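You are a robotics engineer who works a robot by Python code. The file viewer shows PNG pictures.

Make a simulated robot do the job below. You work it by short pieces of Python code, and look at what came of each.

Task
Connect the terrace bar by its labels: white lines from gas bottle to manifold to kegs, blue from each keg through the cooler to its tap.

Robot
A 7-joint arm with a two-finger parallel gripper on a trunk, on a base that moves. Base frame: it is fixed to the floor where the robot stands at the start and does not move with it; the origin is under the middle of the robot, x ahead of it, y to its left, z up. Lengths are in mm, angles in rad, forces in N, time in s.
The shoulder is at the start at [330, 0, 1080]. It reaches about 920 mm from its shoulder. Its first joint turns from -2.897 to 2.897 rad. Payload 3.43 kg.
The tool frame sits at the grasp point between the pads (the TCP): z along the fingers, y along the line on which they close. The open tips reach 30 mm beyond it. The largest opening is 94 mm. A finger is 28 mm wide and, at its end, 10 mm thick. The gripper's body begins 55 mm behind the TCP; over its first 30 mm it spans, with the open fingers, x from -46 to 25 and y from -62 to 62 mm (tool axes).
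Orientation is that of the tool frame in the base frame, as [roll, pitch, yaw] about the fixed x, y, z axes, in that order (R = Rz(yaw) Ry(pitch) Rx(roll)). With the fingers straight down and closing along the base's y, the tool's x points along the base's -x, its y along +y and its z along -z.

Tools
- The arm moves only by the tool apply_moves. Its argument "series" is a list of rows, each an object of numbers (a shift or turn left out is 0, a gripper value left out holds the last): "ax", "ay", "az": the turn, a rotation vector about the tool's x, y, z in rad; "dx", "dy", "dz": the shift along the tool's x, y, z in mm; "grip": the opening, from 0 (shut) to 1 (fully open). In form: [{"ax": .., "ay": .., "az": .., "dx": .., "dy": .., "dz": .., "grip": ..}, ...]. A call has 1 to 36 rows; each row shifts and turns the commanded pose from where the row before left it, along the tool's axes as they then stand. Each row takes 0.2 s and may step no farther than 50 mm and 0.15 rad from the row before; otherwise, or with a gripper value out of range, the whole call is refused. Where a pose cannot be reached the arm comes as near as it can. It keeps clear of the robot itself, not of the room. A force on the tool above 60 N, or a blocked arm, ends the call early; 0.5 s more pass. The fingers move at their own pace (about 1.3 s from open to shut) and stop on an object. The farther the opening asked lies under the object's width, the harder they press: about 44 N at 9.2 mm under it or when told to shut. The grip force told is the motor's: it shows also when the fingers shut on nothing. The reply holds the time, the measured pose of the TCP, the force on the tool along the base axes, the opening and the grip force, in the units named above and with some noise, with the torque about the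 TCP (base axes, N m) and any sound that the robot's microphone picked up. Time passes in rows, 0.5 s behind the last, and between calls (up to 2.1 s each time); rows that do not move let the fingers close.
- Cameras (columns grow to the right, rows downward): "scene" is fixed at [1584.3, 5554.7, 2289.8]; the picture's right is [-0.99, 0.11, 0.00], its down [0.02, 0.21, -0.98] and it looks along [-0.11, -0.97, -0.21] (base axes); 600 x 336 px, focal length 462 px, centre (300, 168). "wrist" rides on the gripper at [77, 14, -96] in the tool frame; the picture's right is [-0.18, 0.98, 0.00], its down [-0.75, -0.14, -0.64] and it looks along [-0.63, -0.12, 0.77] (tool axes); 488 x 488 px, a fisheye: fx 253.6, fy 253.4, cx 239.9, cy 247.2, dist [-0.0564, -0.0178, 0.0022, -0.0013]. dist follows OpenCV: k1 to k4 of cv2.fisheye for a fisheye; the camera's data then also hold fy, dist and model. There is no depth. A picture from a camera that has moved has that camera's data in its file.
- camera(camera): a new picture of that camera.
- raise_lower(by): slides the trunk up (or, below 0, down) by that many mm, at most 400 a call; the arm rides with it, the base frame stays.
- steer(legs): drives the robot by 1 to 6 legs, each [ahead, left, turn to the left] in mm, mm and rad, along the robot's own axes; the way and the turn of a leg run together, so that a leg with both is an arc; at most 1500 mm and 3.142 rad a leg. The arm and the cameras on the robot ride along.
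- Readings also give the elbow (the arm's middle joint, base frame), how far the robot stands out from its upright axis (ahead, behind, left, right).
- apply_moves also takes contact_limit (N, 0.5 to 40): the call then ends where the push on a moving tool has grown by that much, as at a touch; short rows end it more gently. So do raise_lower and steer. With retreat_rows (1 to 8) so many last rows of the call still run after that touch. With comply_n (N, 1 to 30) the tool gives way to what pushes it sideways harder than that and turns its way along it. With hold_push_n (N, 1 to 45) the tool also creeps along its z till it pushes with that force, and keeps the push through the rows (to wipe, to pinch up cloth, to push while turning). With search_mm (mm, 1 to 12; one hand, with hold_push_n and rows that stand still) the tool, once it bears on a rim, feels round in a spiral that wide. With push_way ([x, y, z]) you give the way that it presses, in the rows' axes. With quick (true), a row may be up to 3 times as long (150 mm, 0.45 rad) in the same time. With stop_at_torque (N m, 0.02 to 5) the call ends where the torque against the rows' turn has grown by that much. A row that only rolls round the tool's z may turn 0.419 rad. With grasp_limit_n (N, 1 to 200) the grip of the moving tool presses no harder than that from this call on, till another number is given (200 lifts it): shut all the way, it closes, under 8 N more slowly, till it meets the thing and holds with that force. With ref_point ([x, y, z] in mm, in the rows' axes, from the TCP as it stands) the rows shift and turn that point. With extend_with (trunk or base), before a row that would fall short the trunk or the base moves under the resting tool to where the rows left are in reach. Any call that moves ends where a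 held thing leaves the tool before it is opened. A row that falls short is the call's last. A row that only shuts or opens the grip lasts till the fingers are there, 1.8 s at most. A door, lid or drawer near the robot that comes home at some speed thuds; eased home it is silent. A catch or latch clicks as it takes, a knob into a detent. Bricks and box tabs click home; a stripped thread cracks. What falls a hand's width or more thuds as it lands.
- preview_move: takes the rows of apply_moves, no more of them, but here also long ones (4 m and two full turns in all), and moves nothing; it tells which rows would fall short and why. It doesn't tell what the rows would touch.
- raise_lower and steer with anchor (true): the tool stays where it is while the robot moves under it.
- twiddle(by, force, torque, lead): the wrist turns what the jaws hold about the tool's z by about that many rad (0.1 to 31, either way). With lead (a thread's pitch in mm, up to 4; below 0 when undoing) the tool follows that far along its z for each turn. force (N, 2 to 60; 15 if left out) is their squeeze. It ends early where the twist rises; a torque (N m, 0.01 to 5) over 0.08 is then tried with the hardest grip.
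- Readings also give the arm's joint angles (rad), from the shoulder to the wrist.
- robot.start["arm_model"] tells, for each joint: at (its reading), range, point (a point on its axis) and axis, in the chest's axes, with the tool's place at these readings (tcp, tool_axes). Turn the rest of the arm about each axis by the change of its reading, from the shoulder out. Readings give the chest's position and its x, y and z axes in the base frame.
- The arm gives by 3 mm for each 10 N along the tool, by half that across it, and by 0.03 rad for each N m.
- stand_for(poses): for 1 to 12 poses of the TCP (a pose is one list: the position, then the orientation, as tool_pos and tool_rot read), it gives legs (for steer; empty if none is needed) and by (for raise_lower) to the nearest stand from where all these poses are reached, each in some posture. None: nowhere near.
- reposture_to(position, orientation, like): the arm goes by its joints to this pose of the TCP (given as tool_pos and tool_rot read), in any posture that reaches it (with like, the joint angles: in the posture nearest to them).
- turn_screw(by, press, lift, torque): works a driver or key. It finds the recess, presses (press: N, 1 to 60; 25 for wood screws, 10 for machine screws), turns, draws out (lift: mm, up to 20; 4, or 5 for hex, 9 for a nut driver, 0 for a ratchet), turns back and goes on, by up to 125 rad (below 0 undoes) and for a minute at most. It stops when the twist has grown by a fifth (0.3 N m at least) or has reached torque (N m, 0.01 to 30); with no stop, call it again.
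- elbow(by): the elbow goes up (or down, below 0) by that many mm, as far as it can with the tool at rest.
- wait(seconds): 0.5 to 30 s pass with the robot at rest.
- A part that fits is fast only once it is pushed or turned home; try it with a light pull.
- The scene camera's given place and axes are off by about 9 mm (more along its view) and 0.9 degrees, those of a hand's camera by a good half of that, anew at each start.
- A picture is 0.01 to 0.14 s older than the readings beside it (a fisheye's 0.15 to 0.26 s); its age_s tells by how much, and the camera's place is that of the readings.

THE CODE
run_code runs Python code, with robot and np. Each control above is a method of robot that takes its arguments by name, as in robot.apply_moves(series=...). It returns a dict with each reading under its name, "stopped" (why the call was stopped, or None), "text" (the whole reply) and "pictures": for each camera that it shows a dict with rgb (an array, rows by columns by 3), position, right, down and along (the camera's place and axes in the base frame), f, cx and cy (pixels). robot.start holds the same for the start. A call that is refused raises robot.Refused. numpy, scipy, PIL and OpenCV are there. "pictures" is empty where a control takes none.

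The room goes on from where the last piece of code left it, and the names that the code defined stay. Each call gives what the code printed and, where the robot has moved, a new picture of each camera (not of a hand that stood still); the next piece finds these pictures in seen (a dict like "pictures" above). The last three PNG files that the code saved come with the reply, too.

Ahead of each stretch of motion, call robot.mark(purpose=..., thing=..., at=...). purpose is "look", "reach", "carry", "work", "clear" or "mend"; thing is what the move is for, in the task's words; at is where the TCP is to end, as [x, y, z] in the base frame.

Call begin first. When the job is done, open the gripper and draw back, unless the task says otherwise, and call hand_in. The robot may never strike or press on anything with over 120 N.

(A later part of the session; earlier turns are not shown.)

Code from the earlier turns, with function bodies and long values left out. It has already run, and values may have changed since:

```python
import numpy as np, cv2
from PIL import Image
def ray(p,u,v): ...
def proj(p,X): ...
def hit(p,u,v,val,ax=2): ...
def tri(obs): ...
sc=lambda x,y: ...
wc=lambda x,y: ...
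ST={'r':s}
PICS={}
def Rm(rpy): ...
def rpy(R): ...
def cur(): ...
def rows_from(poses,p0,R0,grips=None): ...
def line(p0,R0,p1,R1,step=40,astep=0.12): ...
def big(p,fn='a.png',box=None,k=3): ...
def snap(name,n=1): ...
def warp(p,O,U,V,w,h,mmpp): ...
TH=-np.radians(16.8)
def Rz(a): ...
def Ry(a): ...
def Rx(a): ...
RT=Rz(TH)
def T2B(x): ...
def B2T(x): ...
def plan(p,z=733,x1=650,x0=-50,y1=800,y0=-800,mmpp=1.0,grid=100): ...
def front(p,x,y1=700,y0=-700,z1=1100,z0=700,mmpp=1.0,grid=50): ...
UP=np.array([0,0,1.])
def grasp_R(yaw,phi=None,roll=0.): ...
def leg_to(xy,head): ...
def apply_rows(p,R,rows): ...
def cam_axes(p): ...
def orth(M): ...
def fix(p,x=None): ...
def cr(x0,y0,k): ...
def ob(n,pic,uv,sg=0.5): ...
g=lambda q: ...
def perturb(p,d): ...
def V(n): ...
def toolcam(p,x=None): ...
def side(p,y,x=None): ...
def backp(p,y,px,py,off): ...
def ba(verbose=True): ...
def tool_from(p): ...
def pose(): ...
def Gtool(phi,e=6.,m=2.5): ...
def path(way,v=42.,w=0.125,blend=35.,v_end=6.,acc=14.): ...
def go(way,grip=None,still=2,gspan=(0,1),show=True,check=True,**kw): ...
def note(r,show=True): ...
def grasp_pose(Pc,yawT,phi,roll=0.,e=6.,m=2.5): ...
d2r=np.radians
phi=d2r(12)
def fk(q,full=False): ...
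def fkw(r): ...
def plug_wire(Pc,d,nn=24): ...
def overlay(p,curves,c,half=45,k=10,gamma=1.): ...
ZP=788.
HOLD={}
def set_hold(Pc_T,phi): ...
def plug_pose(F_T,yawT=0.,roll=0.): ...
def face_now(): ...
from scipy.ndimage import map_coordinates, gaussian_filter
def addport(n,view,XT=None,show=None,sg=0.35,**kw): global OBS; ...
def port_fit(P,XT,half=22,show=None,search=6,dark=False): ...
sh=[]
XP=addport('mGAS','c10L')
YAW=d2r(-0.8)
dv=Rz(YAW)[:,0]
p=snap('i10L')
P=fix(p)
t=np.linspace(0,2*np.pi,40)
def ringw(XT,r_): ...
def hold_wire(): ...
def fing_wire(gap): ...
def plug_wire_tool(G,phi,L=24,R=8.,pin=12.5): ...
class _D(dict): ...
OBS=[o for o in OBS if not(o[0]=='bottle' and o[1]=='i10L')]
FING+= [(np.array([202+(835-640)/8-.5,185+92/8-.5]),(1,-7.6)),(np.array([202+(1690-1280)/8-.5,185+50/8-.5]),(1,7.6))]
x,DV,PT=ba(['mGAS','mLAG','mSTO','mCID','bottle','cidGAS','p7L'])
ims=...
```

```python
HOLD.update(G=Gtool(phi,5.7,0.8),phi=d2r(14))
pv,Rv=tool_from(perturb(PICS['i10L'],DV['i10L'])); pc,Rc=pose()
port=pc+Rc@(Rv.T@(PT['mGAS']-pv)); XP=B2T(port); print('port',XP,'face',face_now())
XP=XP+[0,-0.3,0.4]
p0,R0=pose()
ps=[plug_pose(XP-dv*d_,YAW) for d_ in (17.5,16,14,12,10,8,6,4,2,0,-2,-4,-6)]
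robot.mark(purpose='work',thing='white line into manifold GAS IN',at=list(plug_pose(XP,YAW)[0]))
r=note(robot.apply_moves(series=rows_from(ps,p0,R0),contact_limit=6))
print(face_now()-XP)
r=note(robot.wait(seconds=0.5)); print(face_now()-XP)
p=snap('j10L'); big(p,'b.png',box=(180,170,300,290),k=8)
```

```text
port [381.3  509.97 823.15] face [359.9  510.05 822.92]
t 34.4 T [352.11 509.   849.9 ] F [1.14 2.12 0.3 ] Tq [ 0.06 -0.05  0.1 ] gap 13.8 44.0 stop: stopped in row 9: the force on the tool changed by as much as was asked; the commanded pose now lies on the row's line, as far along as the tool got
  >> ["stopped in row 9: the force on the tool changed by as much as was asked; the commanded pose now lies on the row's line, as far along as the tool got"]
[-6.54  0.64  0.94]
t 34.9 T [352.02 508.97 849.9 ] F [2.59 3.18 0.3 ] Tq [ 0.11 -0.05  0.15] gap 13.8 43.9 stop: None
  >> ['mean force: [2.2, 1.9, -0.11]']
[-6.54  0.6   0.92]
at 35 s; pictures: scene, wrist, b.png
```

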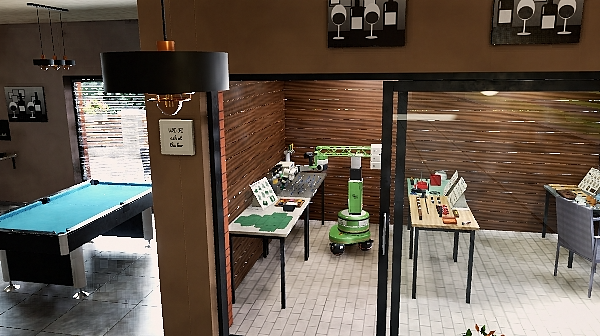

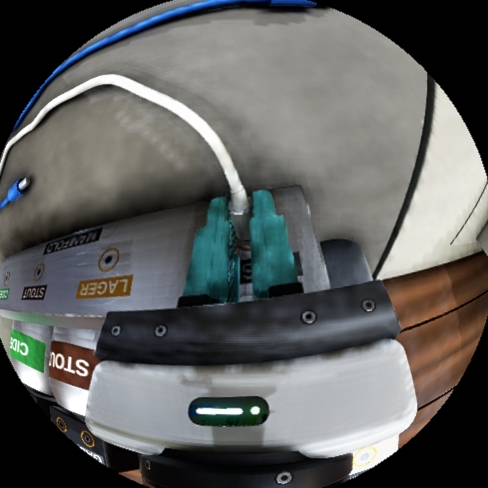

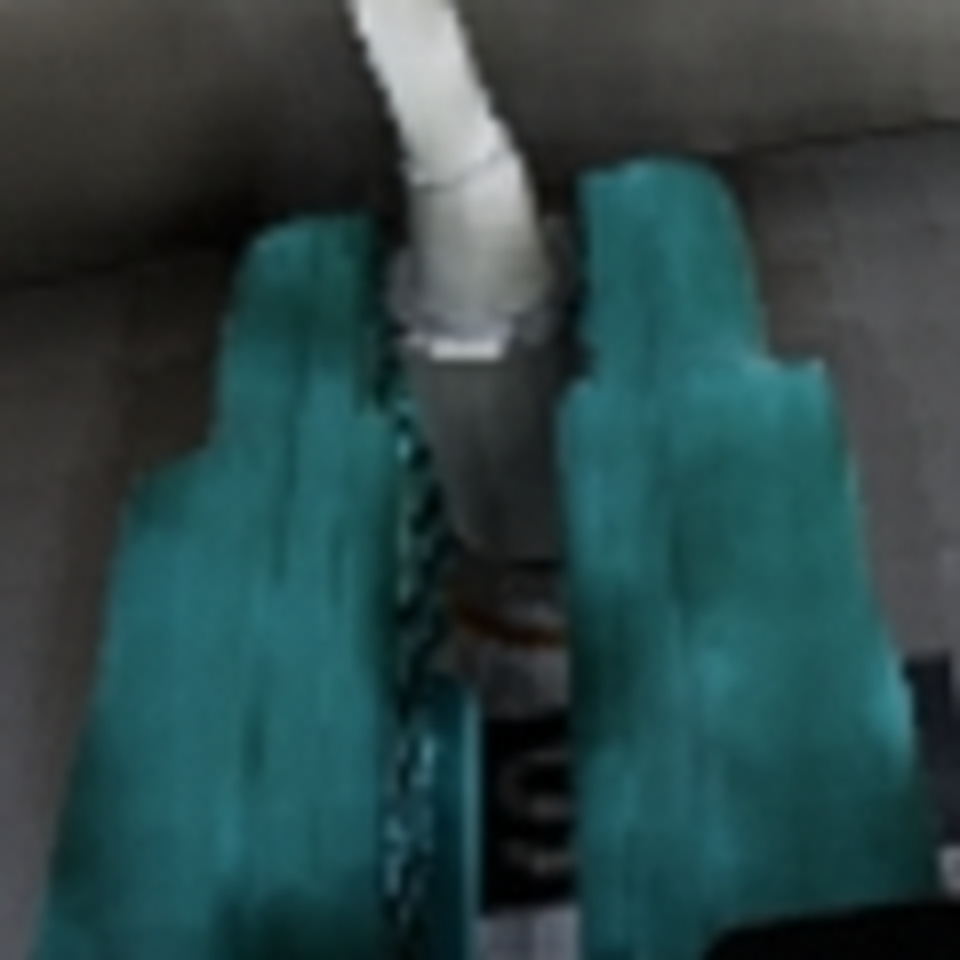

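```python
def dtool(): return np.array([-np.cos(HOLD['phi']),0,np.sin(HOLD['phi'])])
def axial(steps,lat=(0,0)):
    d=dtool(); u=np.array([-np.sin(HOLD['phi']),0,-np.cos(HOLD['phi'])]); out=[]
    for i,s_ in enumerate(steps):
        v=d*s_+(np.array([0,lat[0],0])+u*lat[1])*(i==0); out.append(dict(dx=float(v[0]),dy=float(v[1]),dz=float(v[2])))
    return out
r=note(robot.apply_moves(series=axial([1.5]*8,(0.3,0)),contact_limit=18)); print(face_now()-XP)
r=note(robot.wait(seconds=0.5)); print(face_now()-XP)
p=snap('k10L'); big(p,'b.png',box=(180,170,300,290),k=8)
```

```text
t 37.5 T [359.72 509.41 849.4 ] F [-1.37  0.74  0.5 ] Tq [-0.02  0.02  0.07] gap 13.8 43.8 stop: stopped in row 8: the force on the tool changed by as much as was asked; the commanded pose now lies on the row's line, as far along as the tool got
  >> ['heard: snap', "stopped in row 8: the force on the tool changed by as much as was asked; the commanded pose now lies on the row's line, as far along as the tool got"]
[-1.76  0.79  2.02]
t 38.0 T [359.55 509.26 849.2 ] F [-4.   -0.58  3.5 ] Tq [-0.07  0.04  0.11] gap 14.1 44.3 stop: None
  >> ['mean force: [-2.74, 0.11, 1.7]']
[-2.47 -0.54  2.98]
at 38 s; pictures: scene, wrist, b.png
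```

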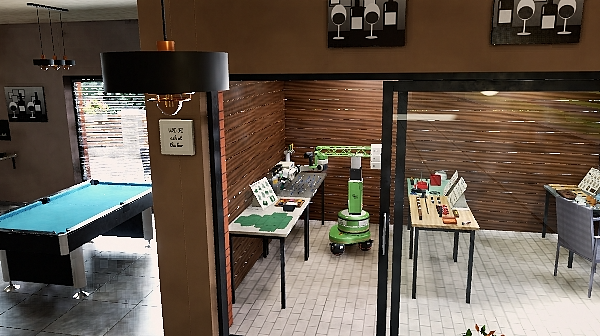

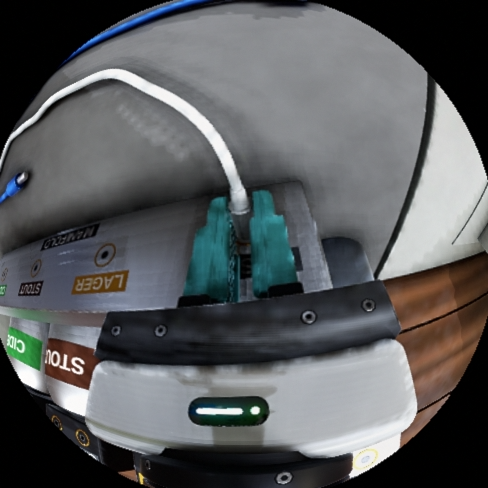

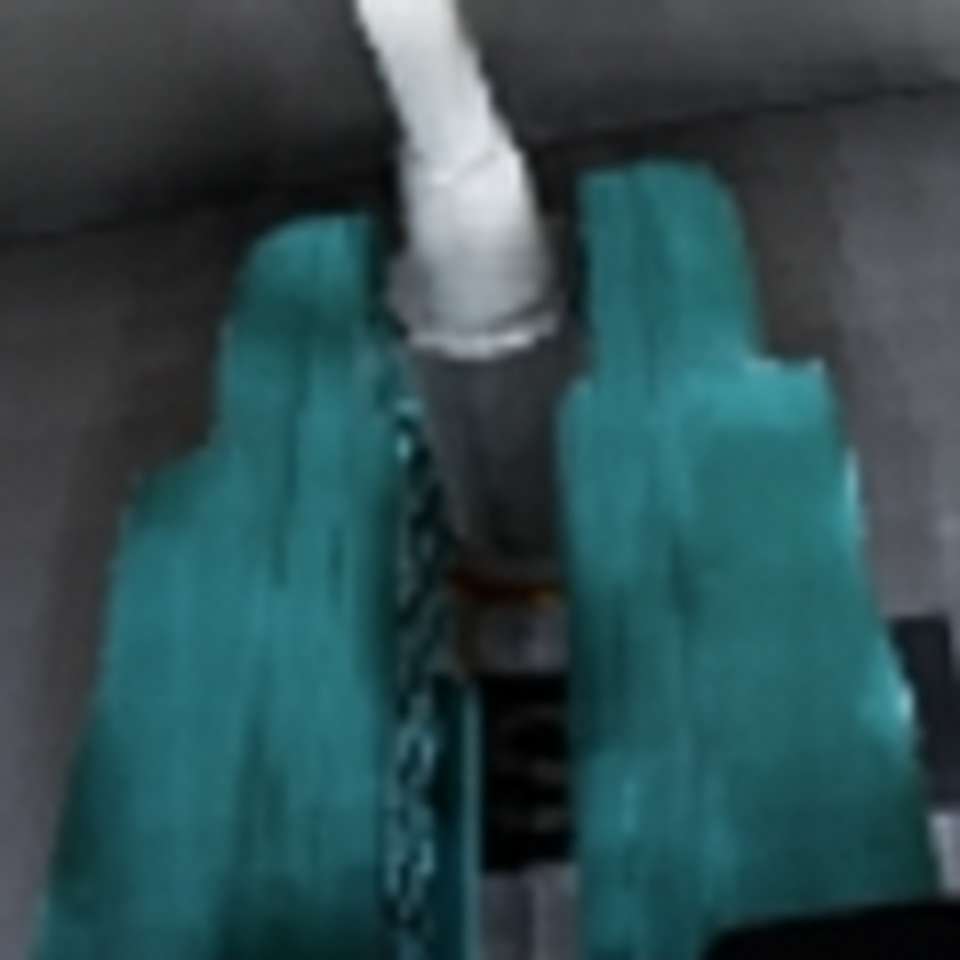

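```python
robot.mark(purpose='work',thing='light pull on the plug in GAS IN',at=list(pose()[0]))
a=np.array(ST['r']['tool_pos'])
r=note(robot.apply_moves(series=axial([-0.6,-0.6,-0.5,0,0,0]))); print(RT.T@(np.array(r['tool_pos'])-a),face_now()-XP)
p=snap('l10L'); big(p,'b.png',box=(180,170,300,290),k=8)
Image.fromarray(plan(fix(PICS['c10L']),z=788,x1=400,x0=180,y1=560,y0=-20,mmpp=0.4,grid=20)).save('a.png')
```

```text
t 39.2 T [359.46 509.23 849.2 ] F [-2.52 -0.66  4.4 ] Tq [-0.07 -0.03 -0.01] gap 14.1 44.0 stop: None
  >> ['mean force: [-1.56, 0.01, 3.04]']
[-0.1  -0.03  0.  ] [-2.43 -0.6   2.95]
at 39 s; pictures: scene, wrist, b.png, a.png
```

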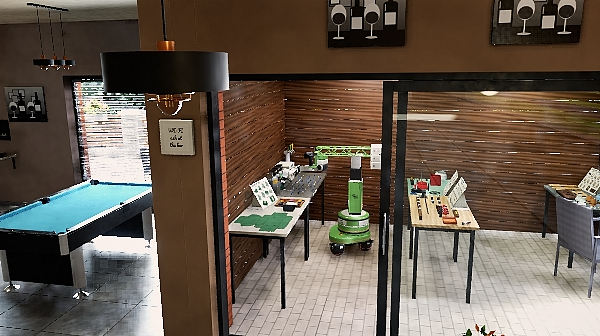

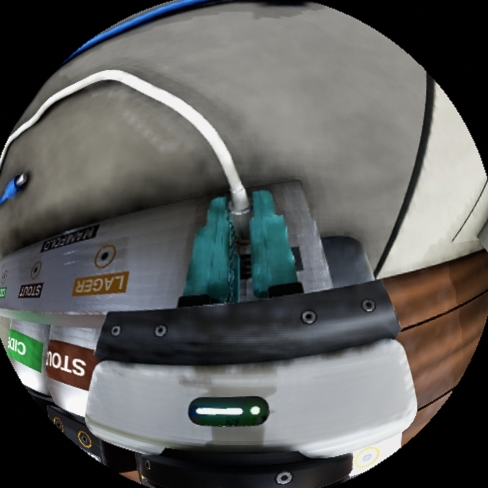

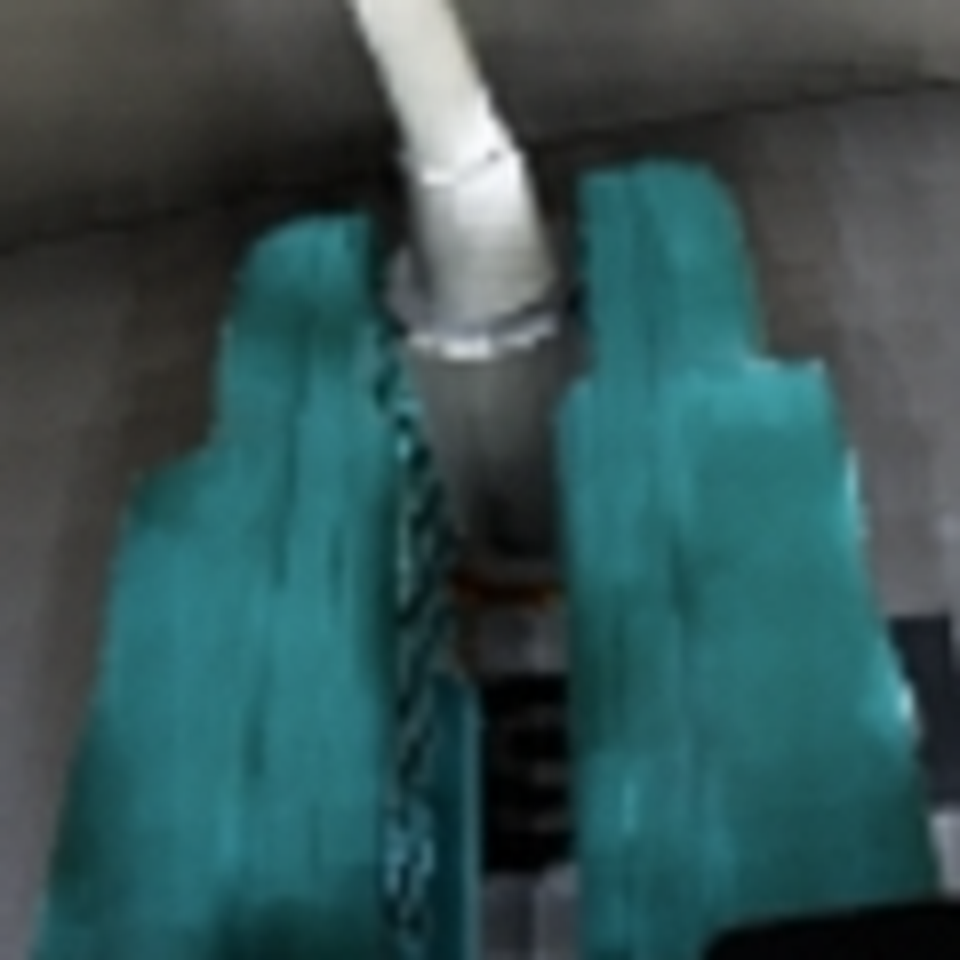

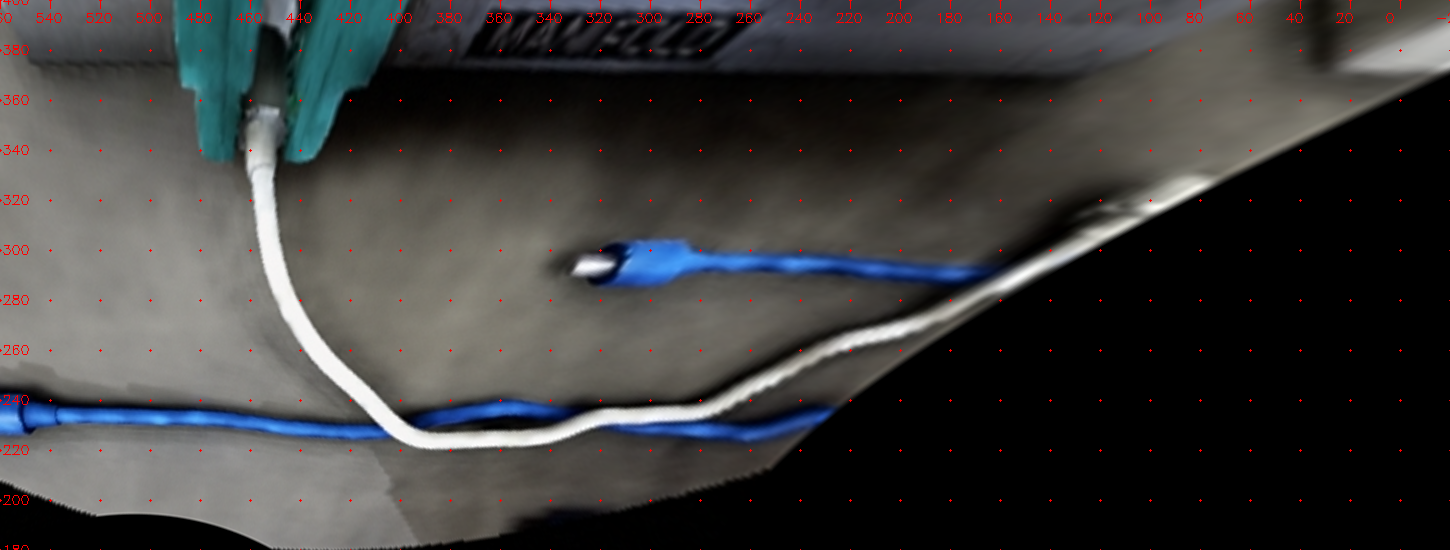

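```python
a=np.array(ST['r']['tool_pos'])
r=note(robot.apply_moves(series=axial([-1.0]*7),contact_limit=7)); print(RT.T@(np.array(r['tool_pos'])-a),face_now()-XP)
p=snap('l10L'); big(p,'b.png',box=(180,170,300,290),k=8)
```

```text
t 40.5 T [359.27 509.17 849.  ] F [-0.35  0.1   3.1 ] Tq [-0.04  0.02  0.  ] gap 14.1 43.8 stop: stopped in row 4: the force on the tool changed by as much as was asked; the commanded pose now lies on the row's line, as far along as the tool got
  >> ["stopped in row 4: the force on the tool changed by as much as was asked; the commanded pose now lies on the row's line, as far along as the tool got"]
[-0.19 -0.06 -0.2 ] [-1.69  0.08  2.16]
at 40 s; pictures: scene, wrist, b.png
```

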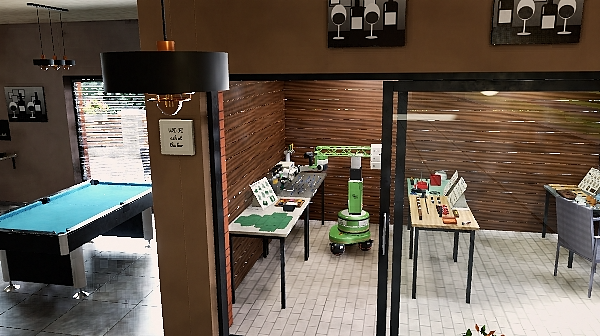

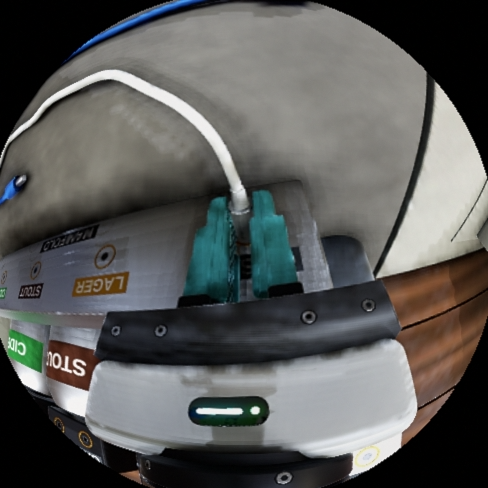

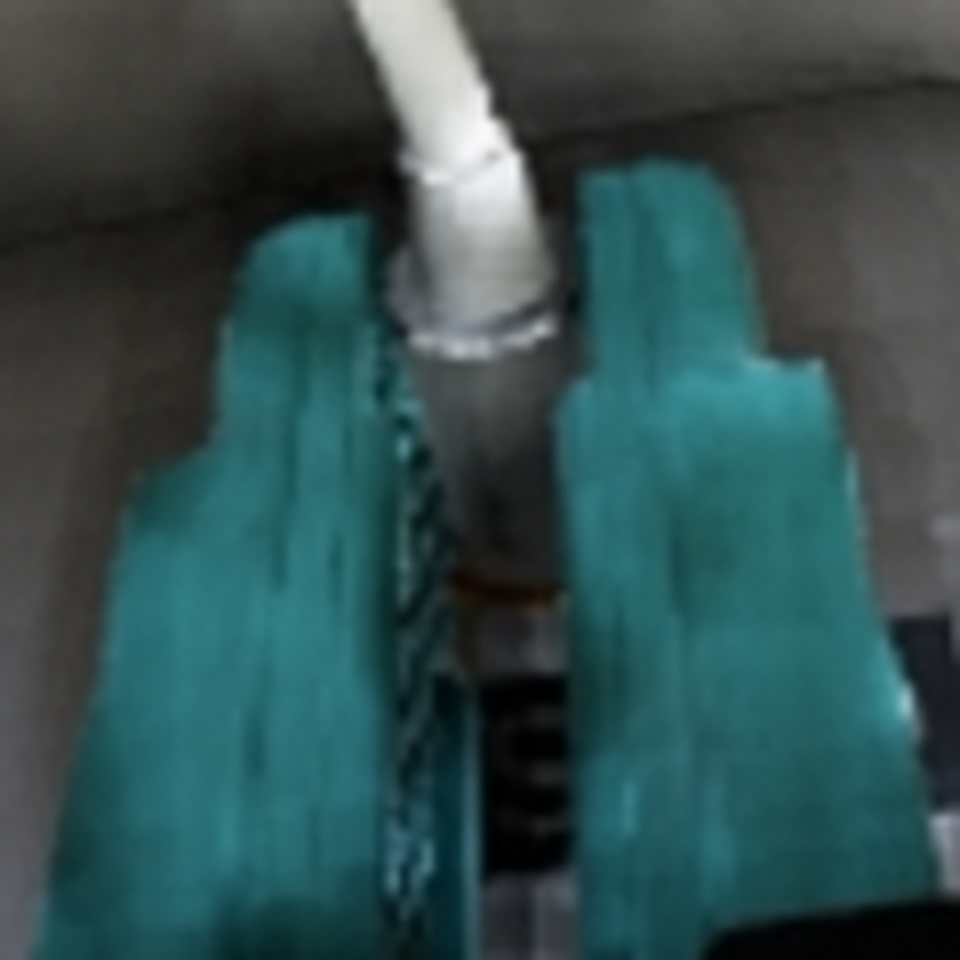

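```python
def release(gap=30):
    return note(robot.apply_moves(series=[{'grip':gap/94}]),False)
p0,R0=pose()
robot.mark(purpose='clear',thing='plug in manifold GAS IN',at=list(p0-R0[:,2]*45))
release()
pg,Rg=grasp_pose([295,150,ZP],d2r(-68),d2r(10))
robot.mark(purpose='reach',thing='white line, second plug',at=list(pg))
go([(p0-R0[:,2]*60-RT[:,0]*15,R0),(pg-Rg[:,2]*85,Rg)],still=4,blend=25)
p=snap('g10R'); big(p)
Image.fromarray(plan(fix(p),z=ZP,x1=390,x0=190,y1=340,y0=20,mmpp=0.25,grid=20)).save('b.png')
```

```text
>> ['mean force: [-0.52, -0.28, 1.3]']
  >> ['mean force: [0.19, 0.13, -0.26]']
t 44.9 rows 18 T [284.13 171.2  898.77] err [-2.15 -0.38  1.26] [-2. -3.  1.] F [-0.44  0.08  0.8 ] gap 29.9 stop None q [1.335, 1.581, -1.546, 2.377, 1.454, -1.688, 2.243] elbow [  20.  -32. 1086.]
at 45 s; pictures: scene, wrist, a.png, b.png
```

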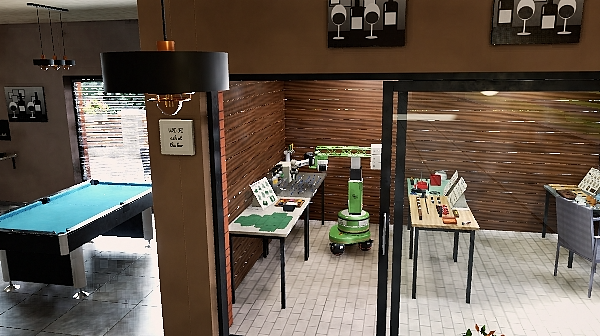

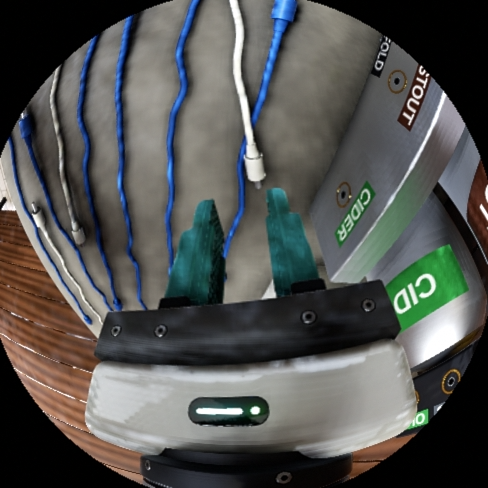

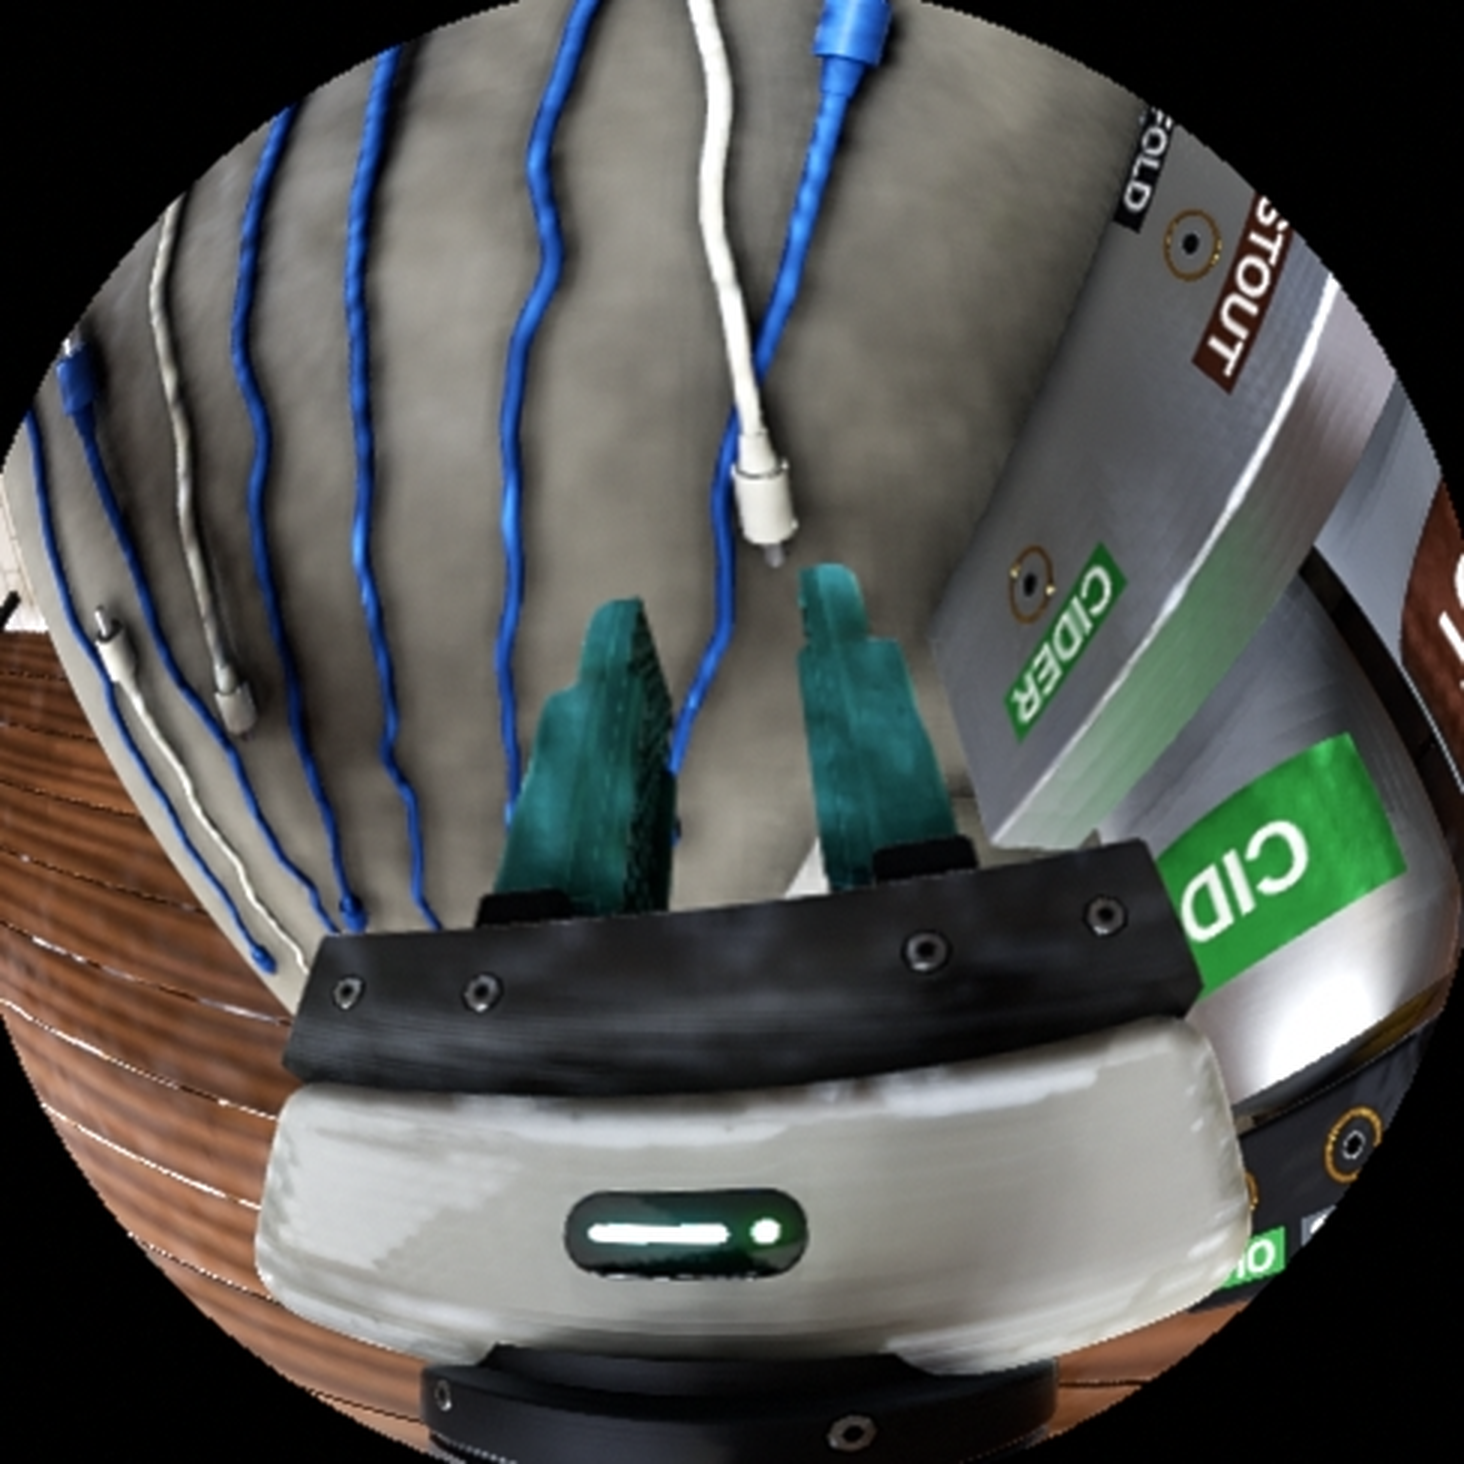

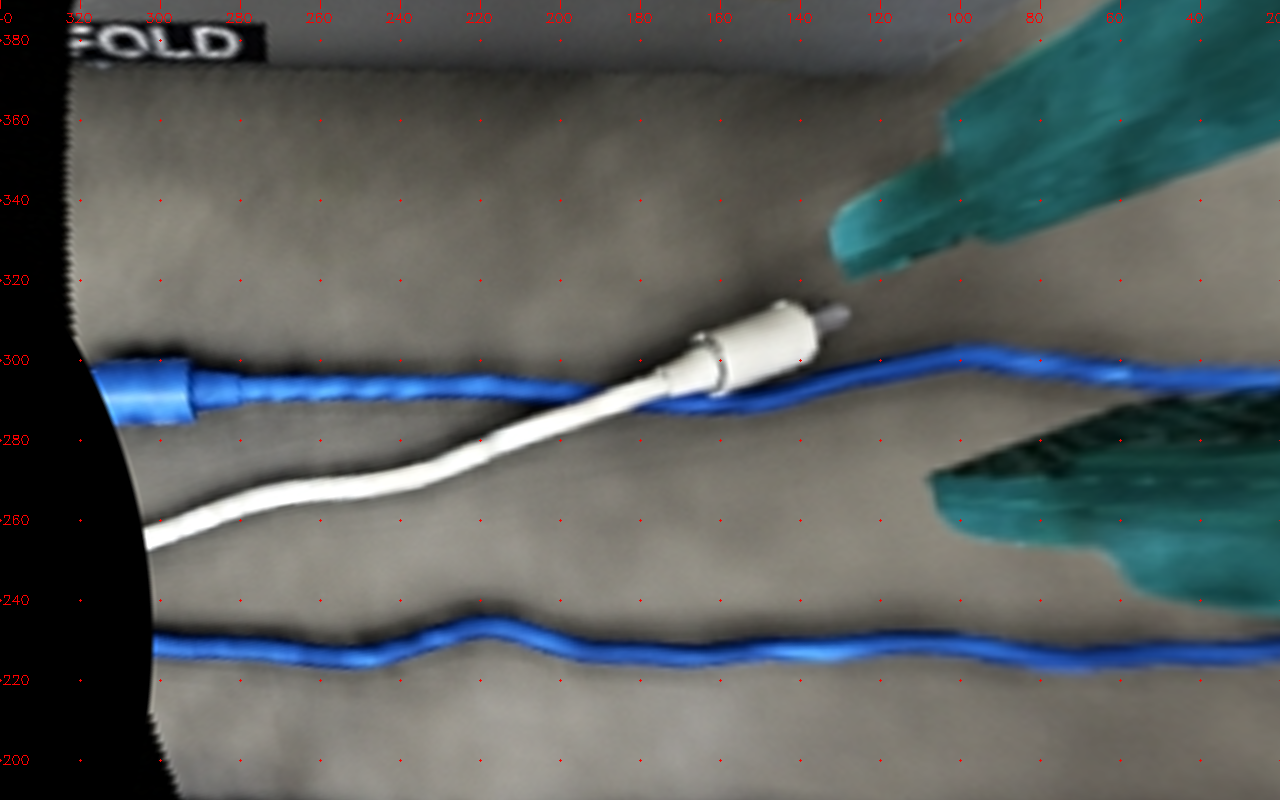

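```python
ZT=780.3; ZP=788.
addport('mSTO','g10R');addport('mCID','g10R');addport('cidGAS','g10R',dark=True,search=8)
x,DV,PT=ba(['mSTO','mCID','cidGAS'])
def grasp_pose(Pc,yawT,phi,roll=0.,e=6.5,m=2.5):
    R=grasp_R(yawT+TH,phi,roll); d=Rz(yawT+TH)[:,0]
    return T2B(Pc)+12*d-R@Gtool(phi,e,m),R
phi=d2r(8)
wa=grasp_pose([304.5,149.5,ZP],d2r(-74),phi,e=-0.8)
wb=grasp_pose([325,152,ZP],d2r(-85),phi,roll=d2r(3),e=-1.3)
print(RT.T@wb[1])
for w_ in(wa,wb): print([B2T(w_[0]+w_[1]@np.array(c)).round(1) for c in([13,-15,30],[13,-25,30],[-46,45,-55],[25,45,-55])])
robot.mark(purpose='reach',thing='white line, second plug',at=list(wb[0]))
go([(wa[0]+UP*18,wa[1]),wa],still=1,blend=8,v_end=3,acc=9,grip=29)
go([wb],still=4,v=8,w=0.06,v_end=3,grip=24)
p=snap('n10R'); big(p,box=(140,120,340,320),k=6)
Image.fromarray(plan(fix(p),z=ZP,x1=380,x0=260,y1=240,y0=80,mmpp=0.125,grid=10)).save('b.png')
```

```text
mSTO g10R [377.62 278.31 822.2 ] r 10.5 score 0.893
mCID g10R [376.13 162.69 822.73] r 10.45 score 0.76
cidGAS g10R [426.76 133.47 998.12] r 3.92 score 0.141
cost 101.4 x [-0.0149, -0.0073, 0.0086, -0.8965, -2.2908, -5.9132] zp [788.59  13.48  29.24] fing [ 1.1  0.6  0.4 -1.   1.  -0.6  1.3  0.3 -1.   0.5 -1.  -1.2]
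c10L [-0.8  0.8  0.3] [-0.3  1.1 -0.7]
g10L [-0.1 -0.3 -1.1] [ 1.2 -0.9 -1.1]
g10Lb [-0.2 -0.1 -0.2] [ 0.8 -1.6  0.5]
g10R [-1.6 -0.3  0.2] [-1.7  3.9  4.3]
i10L [-0.2  0.1 -0.7] [-1.1  0.   0.7]
start [0.8 1.7 0.1] [ 0.1  0.4 -1.2]
v1 [13.1 25.1  1.1] [-3.6  0.2  2.1]
v2b [-2.  -0.8 -1.3] [ 1.1 -2.3 -0.7]
v3 [2.6 0.1 0.5] [ 0.3 -0.6 -2. ]
cidGAS [ 422.08  139.74 1005.63] [('v1', [-0.6, -1.3]), ('v3', [0.0, -0.6]), ('g10R', [0.8, 1.0])]
mCID [375.07 165.03 825.32] [('v1', [-0.0, 0.3]), ('c10L', [-0.7, 0.3]), ('v3', [-0.7, 0.0]), ('g10L', [-0.0, -0.0]), ('g10Lb', [-0.1, -0.0]), ('g10R', [-0.3, -1.0])]
mSTO [376.94 281.26 824.57] [('v1', [0.8, 0.3]), ('v2b', [0.1, 0.5]), ('v3', [1.0, 0.5]), ('c10L', [0.5, -0.2]), ('i10L', [-0.1, -0.0]), ('g10R', [-0.3, 0.7])]
[[-0.08  0.99  0.06]
 [ 0.99  0.09 -0.13]
 [-0.14  0.05 -0.99]]
[array([285.6, 161. , 788.8]), array([276. , 158.2, 788.8]), array([356.1, 132.7, 881.2]), array([336.7, 200.3, 871.3])]
[array([308.6, 166.9, 788.5]), array([298.6, 166. , 788. ]), array([367.5, 125.3, 883.9]), array([361.9, 195.3, 874. ])]
t 46.7 rows 7 T [303.61 154.65 819.12] err [ 1.19 -2.1  -1.2 ] [-3.  6.  2.] F [ 0.05 -0.51 -0.1 ] gap 29.9 stop None q [1.321, 1.457, -1.723, 2.251, 1.279, -1.618, 2.255] elbow [  26.  -32. 1037.]
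  >> ['mean force: [0.02, 0.0, 0.19]']
t 48.6 rows 9 T [323.64 161.34 819.84] err [ 1.    1.97 -0.93] [ 2. -7. -3.] F [-0.21 -0.69 -0.4 ] gap 23.8 stop None q [1.288, 1.433, -1.703, 2.213, 1.25, -1.614, 2.45] elbow [  38.  -25. 1027.]
at 49 s; pictures: scene, wrist, a.png, b.png
```

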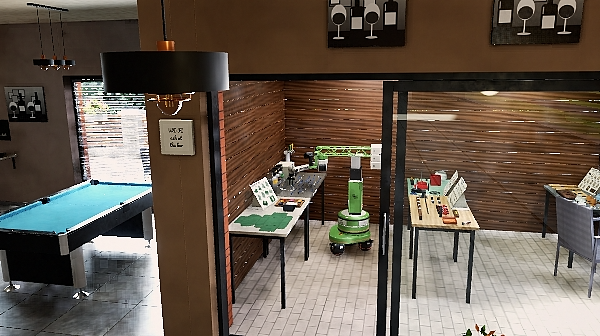

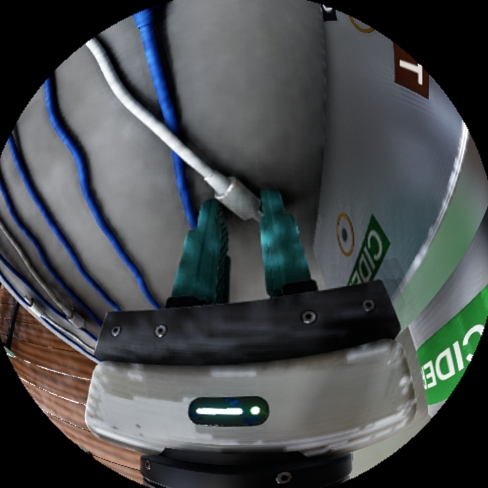

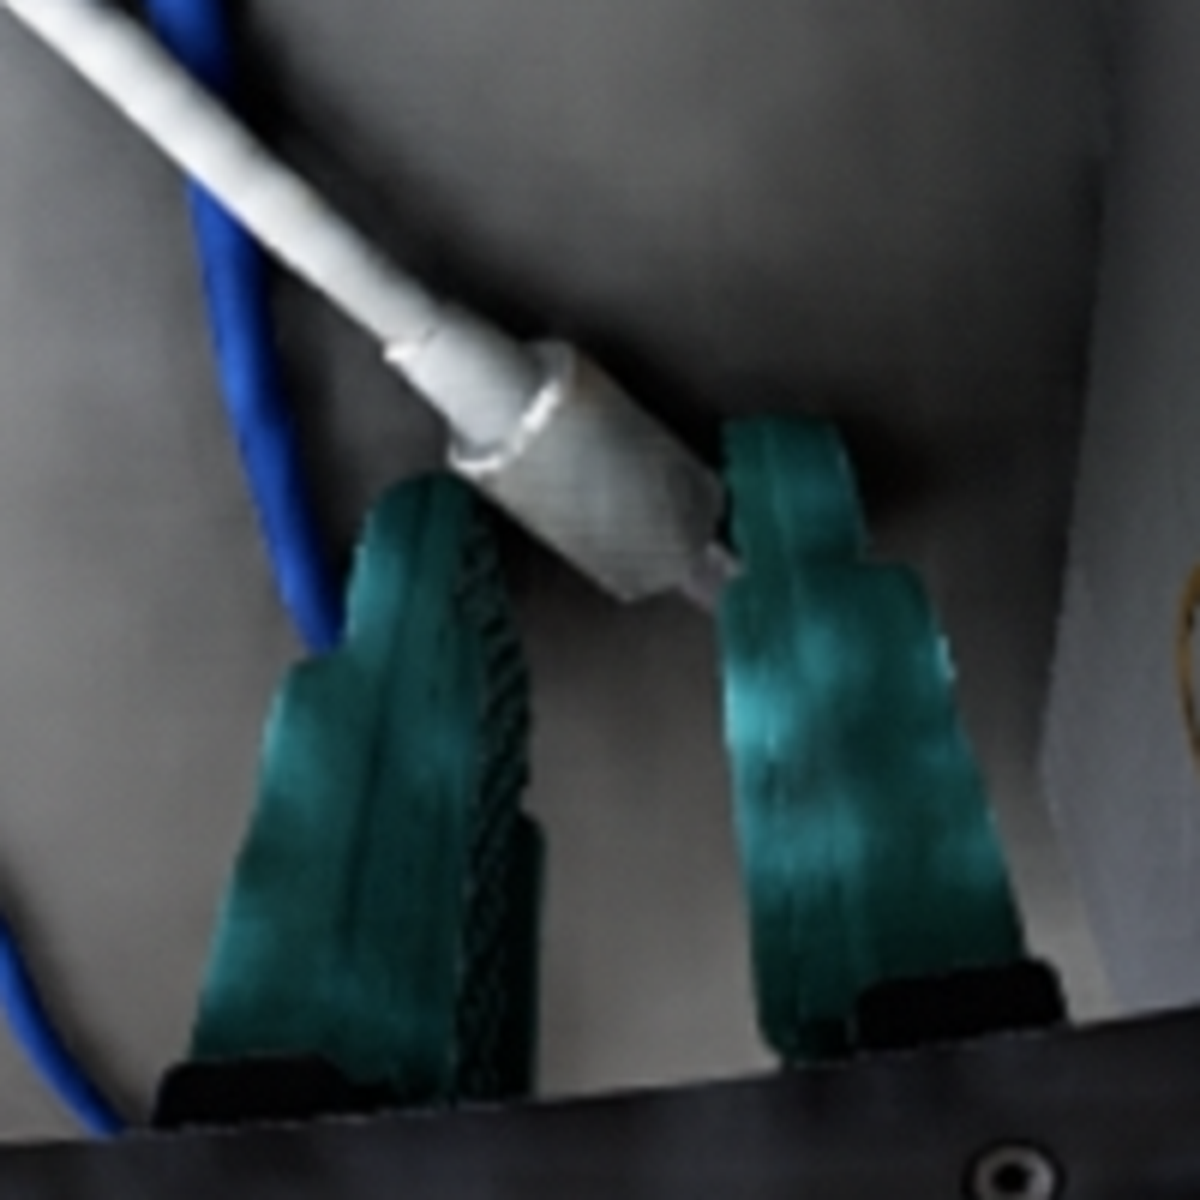

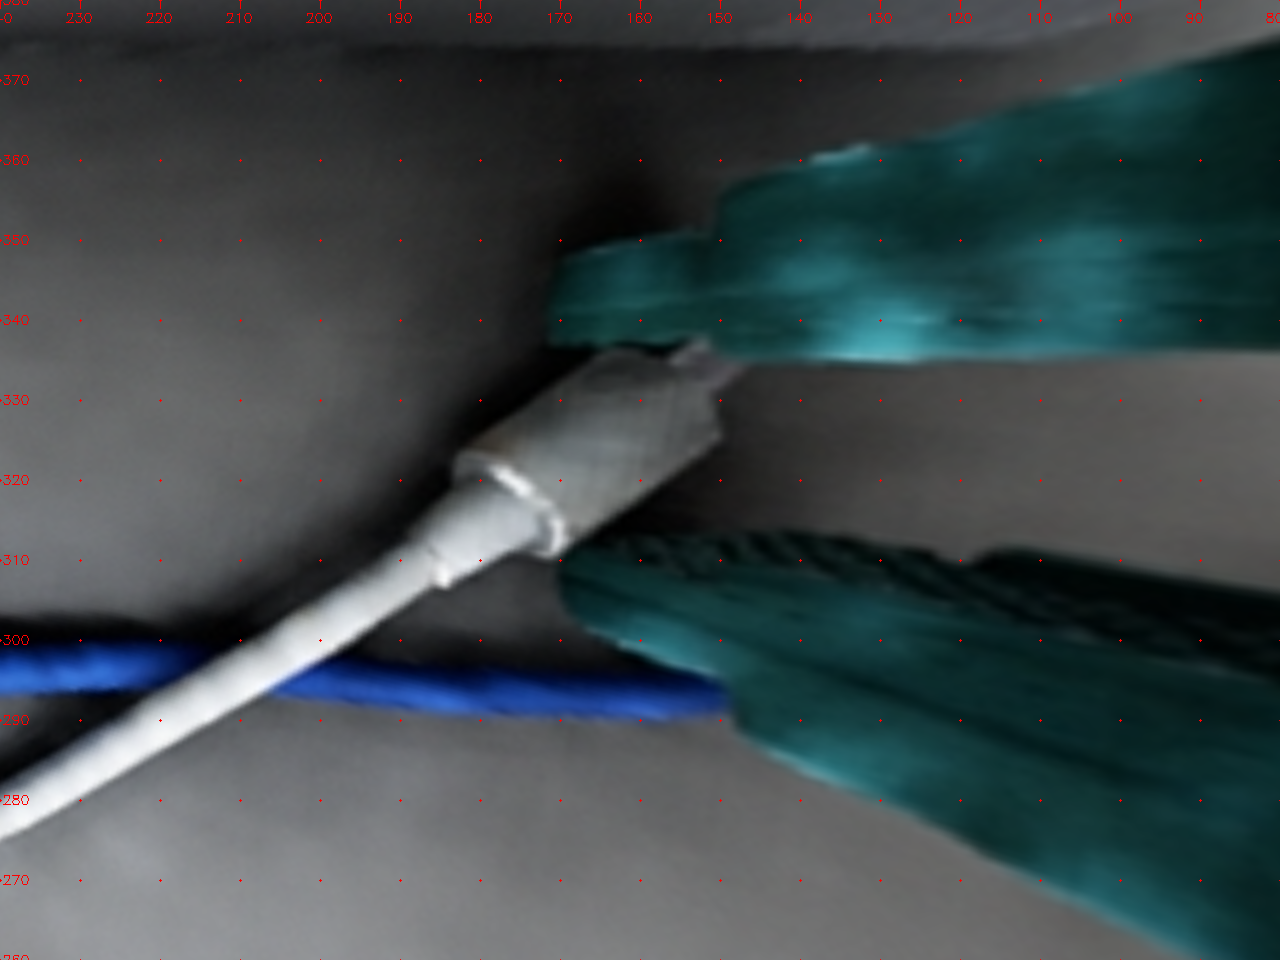

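```python
OBS=[o for o in OBS if not(o[0]=='cidGAS' and o[1]=='g10R')]
ob('cidGAS','g10R',wc(1354,1144))
x,DV,PT=ba(['mSTO','mCID','cidGAS'])
P=fix(PICS['n10R'])
def plug_wire(Pc,d,nn=24):
    d=d/np.linalg.norm(d); a=np.cross(UP,d);a/=np.linalg.norm(a);b=np.cross(d,a);t=np.linspace(0,2*np.pi,nn)
    return [Pc+d*s_+r_*(np.cos(t)[:,None]*a+np.sin(t)[:,None]*b) for s_,r_ in((12,7.7),(-12,7.7),(24,2.7),(-24,4))]
Pc=T2B([322.5,165.5,ZP])
Image.fromarray(overlay(P,plug_wire(Pc,Rz(d2r(-55)+TH)[:,0]),proj(P,Pc),gamma=.7)).save('a.png')
```

```text
cost 47.0 x [-0.0101, -0.0098, 0.0063, -0.3765, -1.6843, -5.2363] zp [788.34  13.38  29.39] fing [ 0.8  0.5  0.1 -1.   0.7 -0.6  1.1  0.2 -0.9  0.5 -0.9 -1.2]
c10L [-0.2  0.3  1. ] [-0.8  1.1 -0.9]
g10L [ 0.5  0.1 -0.5] [ 0.6 -0.7 -0.1]
g10Lb [-0.1 -0.1 -0.2] [ 0.6 -1.4  0.4]
g10R [ 0.5 -0.3  0.2] [ 1.   1.7 -0.2]
i10L [-0.2  0.2 -0.8] [-1.5  0.1  0.5]
start [ 0.4 -0.1  0.2] [0.6 0.9 0.4]
v1 [10.5 19.4  3.3] [-4.3  1.4  1.8]
v2b [-1.  -0.2 -1.3] [ 0.9 -1.6 -0.7]
v3 [ 1.  -0.3  0.2] [-1.  -0.1  0.4]
cidGAS [ 457.14  152.15 1002.38] [('v1', [0.4, -0.0]), ('v3', [-0.1, -0.1]), ('g10R', [0.1, 0.1])]
mCID [375.53 166.11 824.36] [('v1', [-0.0, -0.0]), ('c10L', [-0.1, 0.0]), ('v3', [-0.1, -0.1]), ('g10L', [0.0, 0.0]), ('g10Lb', [-0.1, -0.0]), ('g10R', [-0.0, -0.2])]
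mSTO [377.08 280.6  824.08] [('v1', [0.2, 0.1]), ('v2b', [-0.1, 0.1]), ('v3', [0.2, -0.4]), ('c10L', [0.1, -0.0]), ('i10L', [-0.1, 0.0]), ('g10R', [0.1, 0.1])]
at 49 s; pictures: a.png
```

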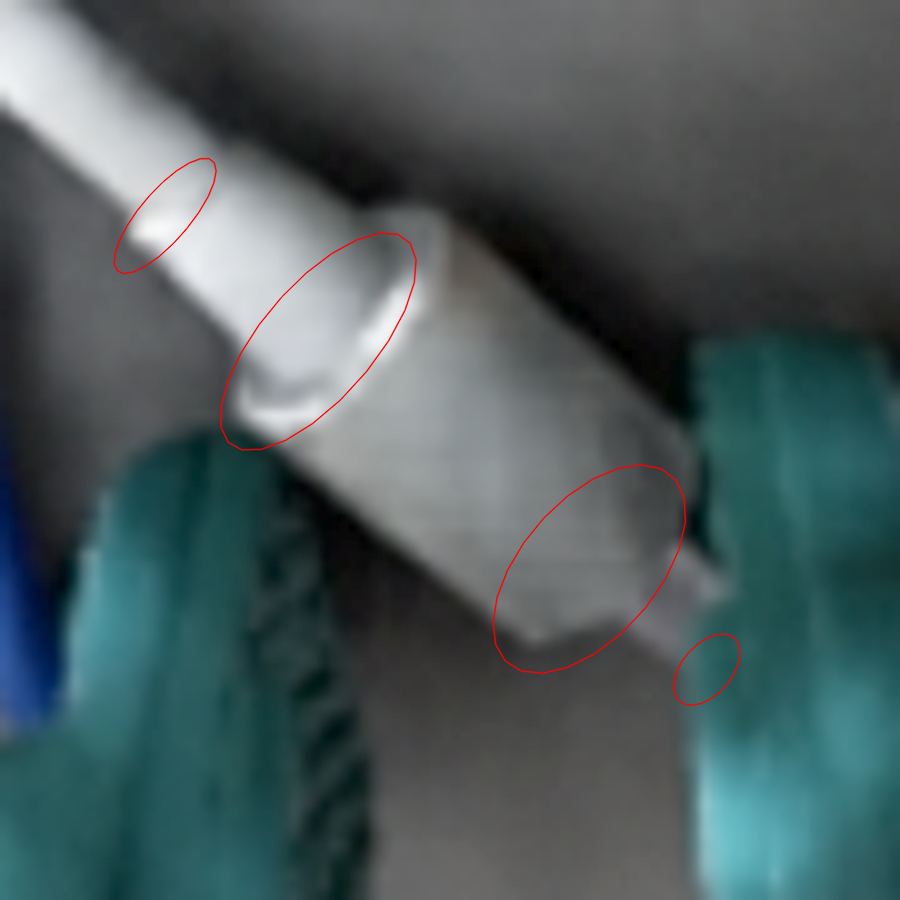

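```python
phi=d2r(10)
w1=grasp_pose([325.3,166.3,ZP],d2r(-67),phi,roll=d2r(4.5),e=0)
pg,Rg=grasp_pose([325.3,166.3,ZP],d2r(-67),phi,roll=d2r(4.5),e=6)
print([B2T(pg+Rg@np.array(c)).round(1) for c in([13,-12,30],[13,-22,30],[-46,45,-55],[25,45,-55])])
p0,R0=pose()
ps=path([(p0,R0),w1],v=6,w=0.08,v_end=4)+[(w1[0]-UP*2*i,Rg) for i in range(1,6)]
robot.mark(purpose='reach',thing='white line, second plug',at=list(pg))
r=note(robot.apply_moves(series=rows_from(ps,p0,R0),contact_limit=3))
pc,Rc=pose(); print(B2T(pc),B2T(pg),[B2T(pc+Rc@np.array([13,y,30])) for y in (-12,-22)])
p=snap('n10Rb'); big(p,box=(140,120,340,320),k=6)
Image.fromarray(overlay(toolcam(p),fing_wire(24)+plug_wire_tool(Gtool(phi,6,2.5),phi,R=7.7,pin=12),(242,220),half=50,k=9,gamma=.6)).save('b.png')
```

```text
[array([308.4, 176.6, 781.1]), array([299.3, 172.7, 780.3]), array([370.9, 156.1, 879.2]), array([344.5, 220.8, 866.9])]
t 51.1 T [318.93 172.23 814.1 ] F [-0.39 -0.43  0.5 ] Tq [0.06 0.04 0.02] gap 23.8 0.0 stop: stopped in row 10: the force on the tool changed by as much as was asked; the commanded pose now lies on the row's line, as far along as the tool got
  >> ["stopped in row 10: the force on the tool changed by as much as was asked; the commanded pose now lies on the row's line, as far along as the tool got"]
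[318.96 172.33 813.19] [320.11 173.34 813.72] [array([307.15, 175.64, 780.59]), array([297.97, 171.74, 779.84])]
at 51 s; pictures: scene, wrist, a.png, b.png
```

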